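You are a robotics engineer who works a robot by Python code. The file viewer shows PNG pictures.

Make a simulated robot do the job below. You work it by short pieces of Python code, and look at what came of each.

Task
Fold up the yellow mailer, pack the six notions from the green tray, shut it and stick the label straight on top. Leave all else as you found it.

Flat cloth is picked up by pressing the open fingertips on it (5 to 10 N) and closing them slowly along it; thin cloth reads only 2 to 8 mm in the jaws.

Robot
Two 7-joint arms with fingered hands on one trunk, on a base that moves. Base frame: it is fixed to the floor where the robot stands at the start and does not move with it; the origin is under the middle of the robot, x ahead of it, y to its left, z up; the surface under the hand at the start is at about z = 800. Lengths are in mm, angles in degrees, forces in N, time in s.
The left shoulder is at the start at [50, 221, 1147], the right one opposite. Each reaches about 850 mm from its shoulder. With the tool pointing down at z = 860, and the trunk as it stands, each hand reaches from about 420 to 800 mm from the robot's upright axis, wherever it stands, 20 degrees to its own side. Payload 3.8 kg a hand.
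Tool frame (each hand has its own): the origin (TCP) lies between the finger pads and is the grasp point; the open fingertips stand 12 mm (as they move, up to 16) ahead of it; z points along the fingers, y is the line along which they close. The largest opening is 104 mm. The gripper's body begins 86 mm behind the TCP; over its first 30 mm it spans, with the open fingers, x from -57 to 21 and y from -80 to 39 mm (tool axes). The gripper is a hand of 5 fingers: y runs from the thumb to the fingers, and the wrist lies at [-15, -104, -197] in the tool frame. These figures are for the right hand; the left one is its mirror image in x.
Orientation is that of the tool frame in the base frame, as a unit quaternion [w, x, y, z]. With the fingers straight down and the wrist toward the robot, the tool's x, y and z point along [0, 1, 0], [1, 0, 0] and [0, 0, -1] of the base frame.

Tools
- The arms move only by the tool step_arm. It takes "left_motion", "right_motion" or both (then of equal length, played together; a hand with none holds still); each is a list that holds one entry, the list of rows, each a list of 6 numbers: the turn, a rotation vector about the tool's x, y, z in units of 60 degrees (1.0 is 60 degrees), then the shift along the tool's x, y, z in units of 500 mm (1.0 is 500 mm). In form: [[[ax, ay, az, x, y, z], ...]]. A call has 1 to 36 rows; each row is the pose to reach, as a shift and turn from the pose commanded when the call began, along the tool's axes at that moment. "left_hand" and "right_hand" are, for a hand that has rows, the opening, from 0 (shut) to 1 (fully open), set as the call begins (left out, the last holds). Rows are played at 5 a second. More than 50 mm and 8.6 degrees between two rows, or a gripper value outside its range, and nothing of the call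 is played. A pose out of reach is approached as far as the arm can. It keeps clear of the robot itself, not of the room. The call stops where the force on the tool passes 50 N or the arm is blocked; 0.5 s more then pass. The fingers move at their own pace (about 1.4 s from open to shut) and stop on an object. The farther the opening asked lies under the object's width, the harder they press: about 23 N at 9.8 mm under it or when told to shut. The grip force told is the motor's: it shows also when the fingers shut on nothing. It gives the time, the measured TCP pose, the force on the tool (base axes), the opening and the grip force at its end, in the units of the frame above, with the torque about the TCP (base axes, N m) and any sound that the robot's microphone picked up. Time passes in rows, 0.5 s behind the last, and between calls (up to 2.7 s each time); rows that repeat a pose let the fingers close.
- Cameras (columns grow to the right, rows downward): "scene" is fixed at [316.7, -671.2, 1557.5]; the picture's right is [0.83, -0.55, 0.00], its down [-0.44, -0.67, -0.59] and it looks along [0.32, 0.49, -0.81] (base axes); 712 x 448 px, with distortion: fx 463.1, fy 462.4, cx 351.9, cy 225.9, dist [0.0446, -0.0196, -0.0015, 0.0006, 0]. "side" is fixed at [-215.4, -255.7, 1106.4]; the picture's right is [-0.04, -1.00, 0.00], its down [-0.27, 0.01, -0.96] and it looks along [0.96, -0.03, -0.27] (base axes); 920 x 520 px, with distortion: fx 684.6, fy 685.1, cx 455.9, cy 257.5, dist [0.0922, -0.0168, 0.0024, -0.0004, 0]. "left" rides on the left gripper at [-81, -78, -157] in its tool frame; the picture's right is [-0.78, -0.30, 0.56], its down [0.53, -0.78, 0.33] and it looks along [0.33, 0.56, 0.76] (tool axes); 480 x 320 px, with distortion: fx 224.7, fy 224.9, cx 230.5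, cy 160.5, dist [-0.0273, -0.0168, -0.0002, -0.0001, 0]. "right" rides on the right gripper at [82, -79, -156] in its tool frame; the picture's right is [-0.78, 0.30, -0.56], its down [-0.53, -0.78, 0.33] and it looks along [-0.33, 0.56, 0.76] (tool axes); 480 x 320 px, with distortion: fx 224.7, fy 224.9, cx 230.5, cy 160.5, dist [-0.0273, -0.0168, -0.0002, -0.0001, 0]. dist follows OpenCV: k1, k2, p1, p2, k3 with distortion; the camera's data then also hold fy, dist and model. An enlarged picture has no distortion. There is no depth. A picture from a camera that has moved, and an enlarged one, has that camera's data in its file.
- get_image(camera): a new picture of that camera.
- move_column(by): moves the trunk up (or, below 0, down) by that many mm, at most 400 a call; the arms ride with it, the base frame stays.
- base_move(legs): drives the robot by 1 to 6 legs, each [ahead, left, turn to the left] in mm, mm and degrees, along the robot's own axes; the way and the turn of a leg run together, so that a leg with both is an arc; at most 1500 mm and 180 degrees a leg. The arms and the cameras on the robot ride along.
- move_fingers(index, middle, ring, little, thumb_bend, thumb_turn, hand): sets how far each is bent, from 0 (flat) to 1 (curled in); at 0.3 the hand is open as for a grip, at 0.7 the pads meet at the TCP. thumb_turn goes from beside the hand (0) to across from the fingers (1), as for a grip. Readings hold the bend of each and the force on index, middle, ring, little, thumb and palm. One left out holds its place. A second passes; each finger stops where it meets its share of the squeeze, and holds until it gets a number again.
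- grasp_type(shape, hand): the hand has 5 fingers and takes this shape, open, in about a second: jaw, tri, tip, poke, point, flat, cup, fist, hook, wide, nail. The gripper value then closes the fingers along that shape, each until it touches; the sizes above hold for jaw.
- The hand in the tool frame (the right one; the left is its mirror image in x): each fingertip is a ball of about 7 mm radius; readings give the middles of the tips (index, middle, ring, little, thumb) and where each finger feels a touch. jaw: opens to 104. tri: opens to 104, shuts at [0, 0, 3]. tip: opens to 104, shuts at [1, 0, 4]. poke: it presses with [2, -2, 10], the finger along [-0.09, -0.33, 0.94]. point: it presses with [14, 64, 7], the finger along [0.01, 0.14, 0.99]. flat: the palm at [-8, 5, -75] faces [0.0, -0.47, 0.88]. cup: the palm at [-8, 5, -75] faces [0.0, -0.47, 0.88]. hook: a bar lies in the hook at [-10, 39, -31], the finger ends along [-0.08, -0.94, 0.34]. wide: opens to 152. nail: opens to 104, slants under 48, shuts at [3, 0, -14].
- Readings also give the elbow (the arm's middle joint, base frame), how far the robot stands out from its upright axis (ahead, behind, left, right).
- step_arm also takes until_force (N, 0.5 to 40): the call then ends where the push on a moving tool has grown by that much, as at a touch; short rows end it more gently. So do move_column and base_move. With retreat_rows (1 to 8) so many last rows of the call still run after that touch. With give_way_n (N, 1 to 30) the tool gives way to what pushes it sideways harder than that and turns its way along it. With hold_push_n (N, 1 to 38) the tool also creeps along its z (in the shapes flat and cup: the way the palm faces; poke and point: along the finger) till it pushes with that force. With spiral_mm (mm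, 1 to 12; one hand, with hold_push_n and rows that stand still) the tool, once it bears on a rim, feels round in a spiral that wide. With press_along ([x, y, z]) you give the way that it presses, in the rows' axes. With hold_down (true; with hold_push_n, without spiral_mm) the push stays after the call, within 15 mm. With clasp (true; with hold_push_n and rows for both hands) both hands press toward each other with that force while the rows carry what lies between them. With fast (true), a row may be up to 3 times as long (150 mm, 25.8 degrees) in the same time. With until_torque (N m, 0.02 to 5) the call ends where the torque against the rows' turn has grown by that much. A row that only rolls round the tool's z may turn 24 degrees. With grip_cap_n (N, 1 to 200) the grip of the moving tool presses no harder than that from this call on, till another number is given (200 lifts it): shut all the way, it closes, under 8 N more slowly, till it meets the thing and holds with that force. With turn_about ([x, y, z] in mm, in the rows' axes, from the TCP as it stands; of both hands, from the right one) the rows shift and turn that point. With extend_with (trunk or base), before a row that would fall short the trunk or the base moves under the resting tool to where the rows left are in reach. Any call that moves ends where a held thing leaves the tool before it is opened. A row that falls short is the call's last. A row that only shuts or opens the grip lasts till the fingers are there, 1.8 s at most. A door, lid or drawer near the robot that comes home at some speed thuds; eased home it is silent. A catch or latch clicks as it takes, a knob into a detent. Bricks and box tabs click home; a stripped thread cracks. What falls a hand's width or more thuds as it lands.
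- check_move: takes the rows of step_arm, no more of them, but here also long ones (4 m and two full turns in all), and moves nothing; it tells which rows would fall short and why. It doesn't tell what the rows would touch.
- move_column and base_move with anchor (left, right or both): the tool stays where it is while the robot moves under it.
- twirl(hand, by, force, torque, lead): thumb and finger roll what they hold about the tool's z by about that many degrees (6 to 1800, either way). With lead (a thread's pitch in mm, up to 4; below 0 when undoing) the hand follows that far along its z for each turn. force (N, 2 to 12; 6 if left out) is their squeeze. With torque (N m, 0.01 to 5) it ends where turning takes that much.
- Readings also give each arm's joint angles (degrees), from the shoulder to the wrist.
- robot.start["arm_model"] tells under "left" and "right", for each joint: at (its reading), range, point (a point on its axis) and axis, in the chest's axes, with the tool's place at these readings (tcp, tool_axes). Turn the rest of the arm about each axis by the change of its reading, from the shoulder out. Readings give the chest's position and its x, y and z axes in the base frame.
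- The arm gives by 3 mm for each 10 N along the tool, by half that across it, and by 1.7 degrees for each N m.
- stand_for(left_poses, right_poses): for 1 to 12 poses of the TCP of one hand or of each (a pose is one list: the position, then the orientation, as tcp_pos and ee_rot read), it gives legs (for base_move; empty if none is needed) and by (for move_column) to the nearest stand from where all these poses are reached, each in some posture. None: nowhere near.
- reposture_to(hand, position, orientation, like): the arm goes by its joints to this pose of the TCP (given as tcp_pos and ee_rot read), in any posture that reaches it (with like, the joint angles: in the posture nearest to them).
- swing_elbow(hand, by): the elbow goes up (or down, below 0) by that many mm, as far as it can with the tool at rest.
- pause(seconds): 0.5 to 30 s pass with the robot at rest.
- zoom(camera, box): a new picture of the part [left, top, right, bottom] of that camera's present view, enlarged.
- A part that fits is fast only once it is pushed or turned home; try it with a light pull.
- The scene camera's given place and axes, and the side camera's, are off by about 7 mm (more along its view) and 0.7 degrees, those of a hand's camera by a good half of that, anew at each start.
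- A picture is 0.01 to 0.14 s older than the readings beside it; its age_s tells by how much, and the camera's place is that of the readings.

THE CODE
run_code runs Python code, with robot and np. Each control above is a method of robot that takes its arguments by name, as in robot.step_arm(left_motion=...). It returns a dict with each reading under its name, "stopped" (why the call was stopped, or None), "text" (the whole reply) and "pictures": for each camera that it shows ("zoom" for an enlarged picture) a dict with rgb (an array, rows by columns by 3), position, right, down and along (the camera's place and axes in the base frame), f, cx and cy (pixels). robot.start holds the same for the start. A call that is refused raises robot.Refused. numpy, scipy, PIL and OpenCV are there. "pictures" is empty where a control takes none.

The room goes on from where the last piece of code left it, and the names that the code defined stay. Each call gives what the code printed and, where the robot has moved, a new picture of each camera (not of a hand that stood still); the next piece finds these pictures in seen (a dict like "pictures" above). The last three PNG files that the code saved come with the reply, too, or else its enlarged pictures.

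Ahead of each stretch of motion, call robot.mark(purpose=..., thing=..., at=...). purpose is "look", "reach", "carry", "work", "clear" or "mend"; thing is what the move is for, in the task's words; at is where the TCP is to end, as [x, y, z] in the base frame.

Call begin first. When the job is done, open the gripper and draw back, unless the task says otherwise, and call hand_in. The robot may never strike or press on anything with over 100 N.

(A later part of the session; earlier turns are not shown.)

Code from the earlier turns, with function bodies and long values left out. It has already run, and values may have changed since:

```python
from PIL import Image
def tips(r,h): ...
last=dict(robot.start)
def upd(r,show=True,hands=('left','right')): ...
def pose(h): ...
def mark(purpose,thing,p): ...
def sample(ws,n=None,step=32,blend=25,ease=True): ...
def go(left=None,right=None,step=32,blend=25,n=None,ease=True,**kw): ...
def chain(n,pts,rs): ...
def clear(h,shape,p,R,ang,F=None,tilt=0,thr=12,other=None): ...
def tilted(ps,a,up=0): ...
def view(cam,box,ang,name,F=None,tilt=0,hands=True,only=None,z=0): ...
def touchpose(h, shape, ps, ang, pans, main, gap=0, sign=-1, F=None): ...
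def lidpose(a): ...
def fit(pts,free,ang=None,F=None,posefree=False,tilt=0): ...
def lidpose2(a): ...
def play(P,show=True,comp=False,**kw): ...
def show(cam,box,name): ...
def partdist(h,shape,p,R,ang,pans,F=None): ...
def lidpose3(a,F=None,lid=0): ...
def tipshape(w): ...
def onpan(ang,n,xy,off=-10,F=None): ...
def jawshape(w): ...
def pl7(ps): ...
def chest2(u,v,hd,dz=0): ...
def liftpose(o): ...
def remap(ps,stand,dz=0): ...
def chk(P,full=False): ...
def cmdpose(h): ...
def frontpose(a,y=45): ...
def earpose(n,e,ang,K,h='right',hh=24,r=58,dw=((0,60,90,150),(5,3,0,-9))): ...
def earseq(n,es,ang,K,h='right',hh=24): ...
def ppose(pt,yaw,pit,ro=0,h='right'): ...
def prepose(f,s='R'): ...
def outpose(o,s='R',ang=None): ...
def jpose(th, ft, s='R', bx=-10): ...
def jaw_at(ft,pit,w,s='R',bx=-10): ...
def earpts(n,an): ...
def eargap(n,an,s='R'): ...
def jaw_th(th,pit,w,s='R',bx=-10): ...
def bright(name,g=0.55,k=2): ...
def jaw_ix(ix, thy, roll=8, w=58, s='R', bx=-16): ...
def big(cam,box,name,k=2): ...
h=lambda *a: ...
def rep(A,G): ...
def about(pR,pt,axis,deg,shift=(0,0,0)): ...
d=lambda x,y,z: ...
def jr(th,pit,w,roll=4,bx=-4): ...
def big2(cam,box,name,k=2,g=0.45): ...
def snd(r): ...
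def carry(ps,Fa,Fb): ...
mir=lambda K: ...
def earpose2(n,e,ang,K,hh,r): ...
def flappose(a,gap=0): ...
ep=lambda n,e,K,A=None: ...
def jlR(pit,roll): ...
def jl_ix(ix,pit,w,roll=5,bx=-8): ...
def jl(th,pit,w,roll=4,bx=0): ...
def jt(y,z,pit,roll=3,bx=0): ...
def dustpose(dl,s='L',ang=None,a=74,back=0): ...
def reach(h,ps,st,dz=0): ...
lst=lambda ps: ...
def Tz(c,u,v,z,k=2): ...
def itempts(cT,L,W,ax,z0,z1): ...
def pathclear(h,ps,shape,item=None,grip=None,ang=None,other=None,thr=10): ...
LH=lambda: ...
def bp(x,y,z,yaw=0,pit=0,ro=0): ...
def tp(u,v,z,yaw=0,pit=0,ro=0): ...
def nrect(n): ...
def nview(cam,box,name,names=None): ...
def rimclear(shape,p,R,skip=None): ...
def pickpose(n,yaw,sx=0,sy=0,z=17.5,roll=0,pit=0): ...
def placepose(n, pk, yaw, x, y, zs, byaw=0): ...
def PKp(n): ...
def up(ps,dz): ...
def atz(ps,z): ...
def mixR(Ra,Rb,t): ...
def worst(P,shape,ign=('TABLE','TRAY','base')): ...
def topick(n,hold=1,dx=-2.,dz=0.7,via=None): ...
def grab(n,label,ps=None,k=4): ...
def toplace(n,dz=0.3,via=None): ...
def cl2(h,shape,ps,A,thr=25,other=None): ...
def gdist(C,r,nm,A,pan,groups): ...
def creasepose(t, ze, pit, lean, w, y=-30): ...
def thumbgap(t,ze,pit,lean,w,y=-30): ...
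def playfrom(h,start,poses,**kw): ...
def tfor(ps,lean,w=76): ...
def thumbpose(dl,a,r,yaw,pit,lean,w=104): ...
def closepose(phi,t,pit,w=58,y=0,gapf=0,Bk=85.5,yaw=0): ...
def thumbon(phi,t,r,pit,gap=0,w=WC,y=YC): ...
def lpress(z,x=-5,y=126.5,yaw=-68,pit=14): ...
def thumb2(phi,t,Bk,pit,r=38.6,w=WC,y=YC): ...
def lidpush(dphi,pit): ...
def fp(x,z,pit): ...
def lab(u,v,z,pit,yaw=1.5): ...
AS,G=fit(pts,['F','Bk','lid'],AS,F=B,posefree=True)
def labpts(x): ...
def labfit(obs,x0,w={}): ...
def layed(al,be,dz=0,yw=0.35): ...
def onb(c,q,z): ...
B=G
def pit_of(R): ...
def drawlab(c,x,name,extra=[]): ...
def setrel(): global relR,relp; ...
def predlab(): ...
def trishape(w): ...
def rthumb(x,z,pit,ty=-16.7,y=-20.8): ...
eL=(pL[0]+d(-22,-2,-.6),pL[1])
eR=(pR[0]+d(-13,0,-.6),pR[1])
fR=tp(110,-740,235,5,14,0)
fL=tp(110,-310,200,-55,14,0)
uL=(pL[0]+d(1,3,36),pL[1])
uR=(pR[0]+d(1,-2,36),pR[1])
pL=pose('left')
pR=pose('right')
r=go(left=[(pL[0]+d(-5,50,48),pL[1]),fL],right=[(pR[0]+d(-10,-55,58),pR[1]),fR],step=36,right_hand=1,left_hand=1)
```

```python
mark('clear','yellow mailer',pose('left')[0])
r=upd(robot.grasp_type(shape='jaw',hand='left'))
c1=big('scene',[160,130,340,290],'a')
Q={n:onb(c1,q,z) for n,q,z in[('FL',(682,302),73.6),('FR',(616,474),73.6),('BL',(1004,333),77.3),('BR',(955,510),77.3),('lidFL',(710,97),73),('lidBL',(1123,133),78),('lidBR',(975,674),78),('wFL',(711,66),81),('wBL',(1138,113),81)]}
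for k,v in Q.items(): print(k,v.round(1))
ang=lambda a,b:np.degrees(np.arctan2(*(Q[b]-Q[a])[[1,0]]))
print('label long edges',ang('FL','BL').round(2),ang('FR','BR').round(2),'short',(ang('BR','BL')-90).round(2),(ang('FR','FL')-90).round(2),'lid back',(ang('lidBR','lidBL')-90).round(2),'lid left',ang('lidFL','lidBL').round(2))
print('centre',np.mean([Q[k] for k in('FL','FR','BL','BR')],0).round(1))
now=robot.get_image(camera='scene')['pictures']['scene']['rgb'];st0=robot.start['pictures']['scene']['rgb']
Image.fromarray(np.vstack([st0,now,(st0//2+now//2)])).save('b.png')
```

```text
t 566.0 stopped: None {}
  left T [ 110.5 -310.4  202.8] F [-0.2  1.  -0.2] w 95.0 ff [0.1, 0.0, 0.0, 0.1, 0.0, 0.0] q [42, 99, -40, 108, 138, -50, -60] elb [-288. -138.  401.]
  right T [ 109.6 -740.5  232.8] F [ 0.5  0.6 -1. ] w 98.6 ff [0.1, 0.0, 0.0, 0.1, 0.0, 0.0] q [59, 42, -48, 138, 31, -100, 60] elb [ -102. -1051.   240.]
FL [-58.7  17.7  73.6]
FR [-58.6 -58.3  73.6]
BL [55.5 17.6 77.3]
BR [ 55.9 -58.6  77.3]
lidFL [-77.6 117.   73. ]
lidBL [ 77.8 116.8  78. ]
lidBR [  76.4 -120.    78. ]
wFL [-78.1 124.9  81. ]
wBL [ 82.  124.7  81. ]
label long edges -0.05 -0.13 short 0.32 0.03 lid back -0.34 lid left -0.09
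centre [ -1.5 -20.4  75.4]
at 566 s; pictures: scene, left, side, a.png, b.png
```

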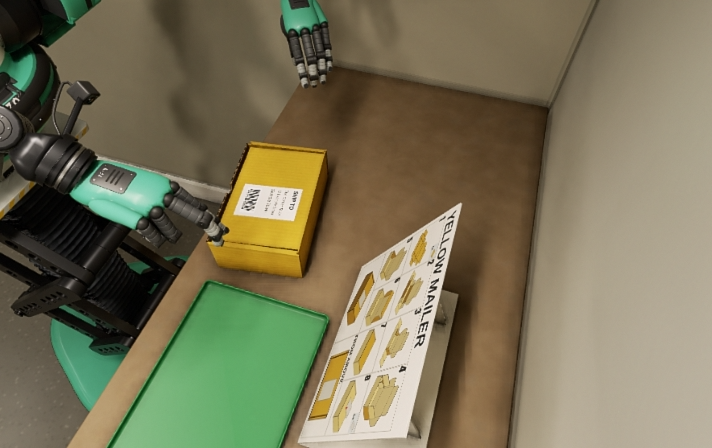

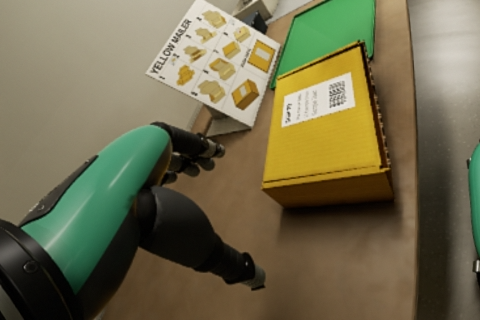

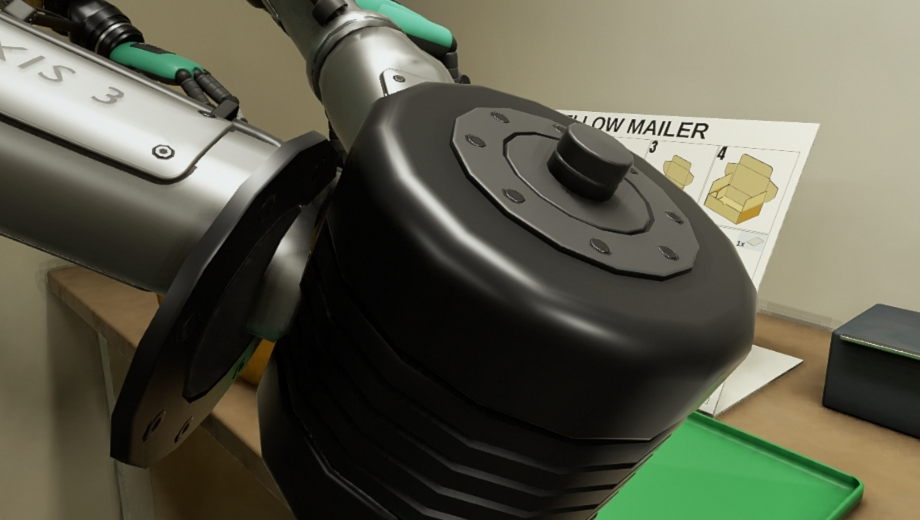

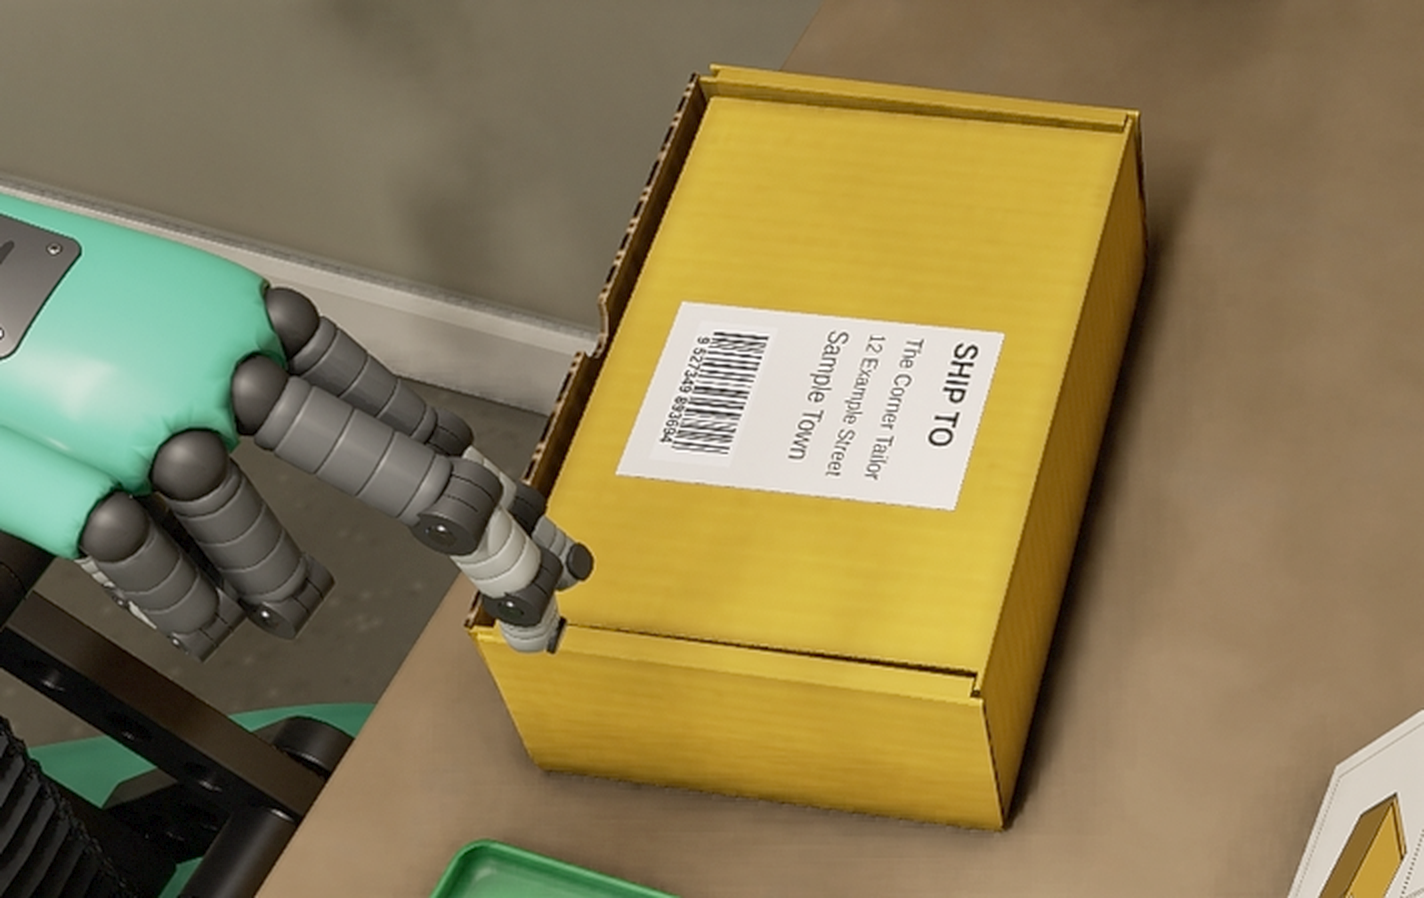

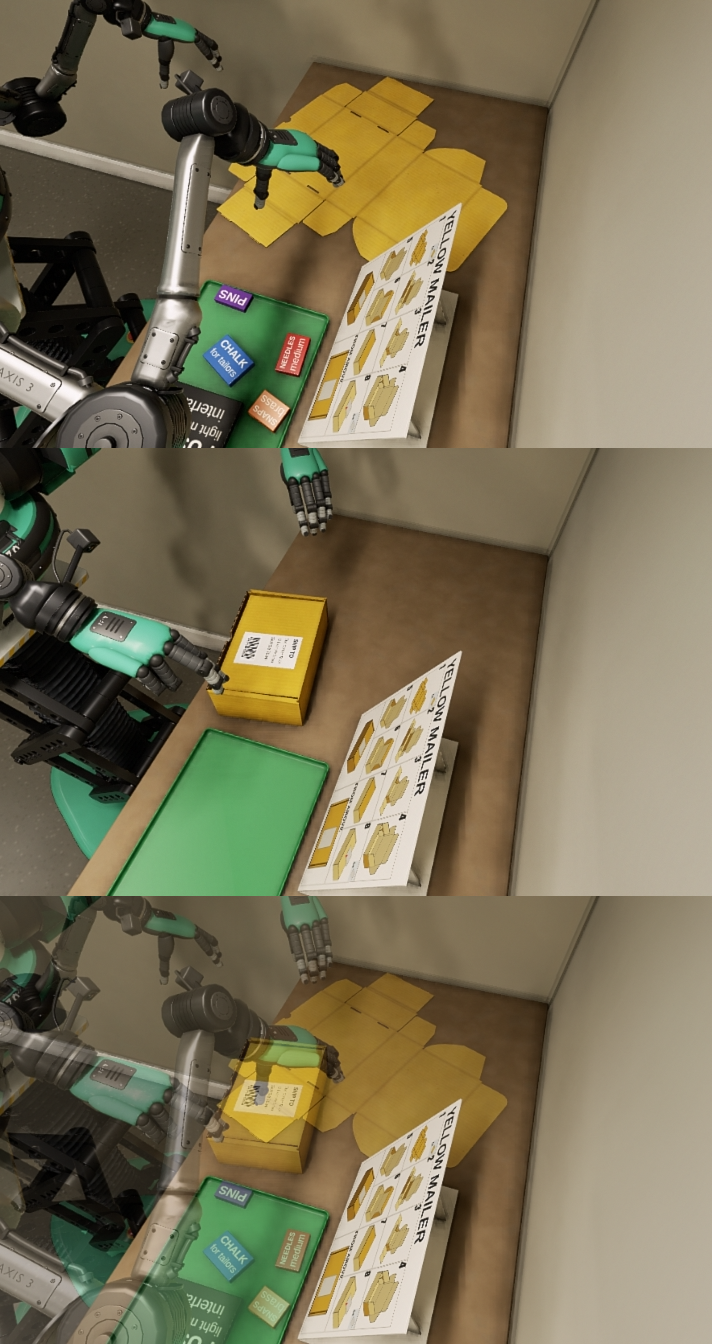

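Request:
hand_in()

```text
Handed in.
```

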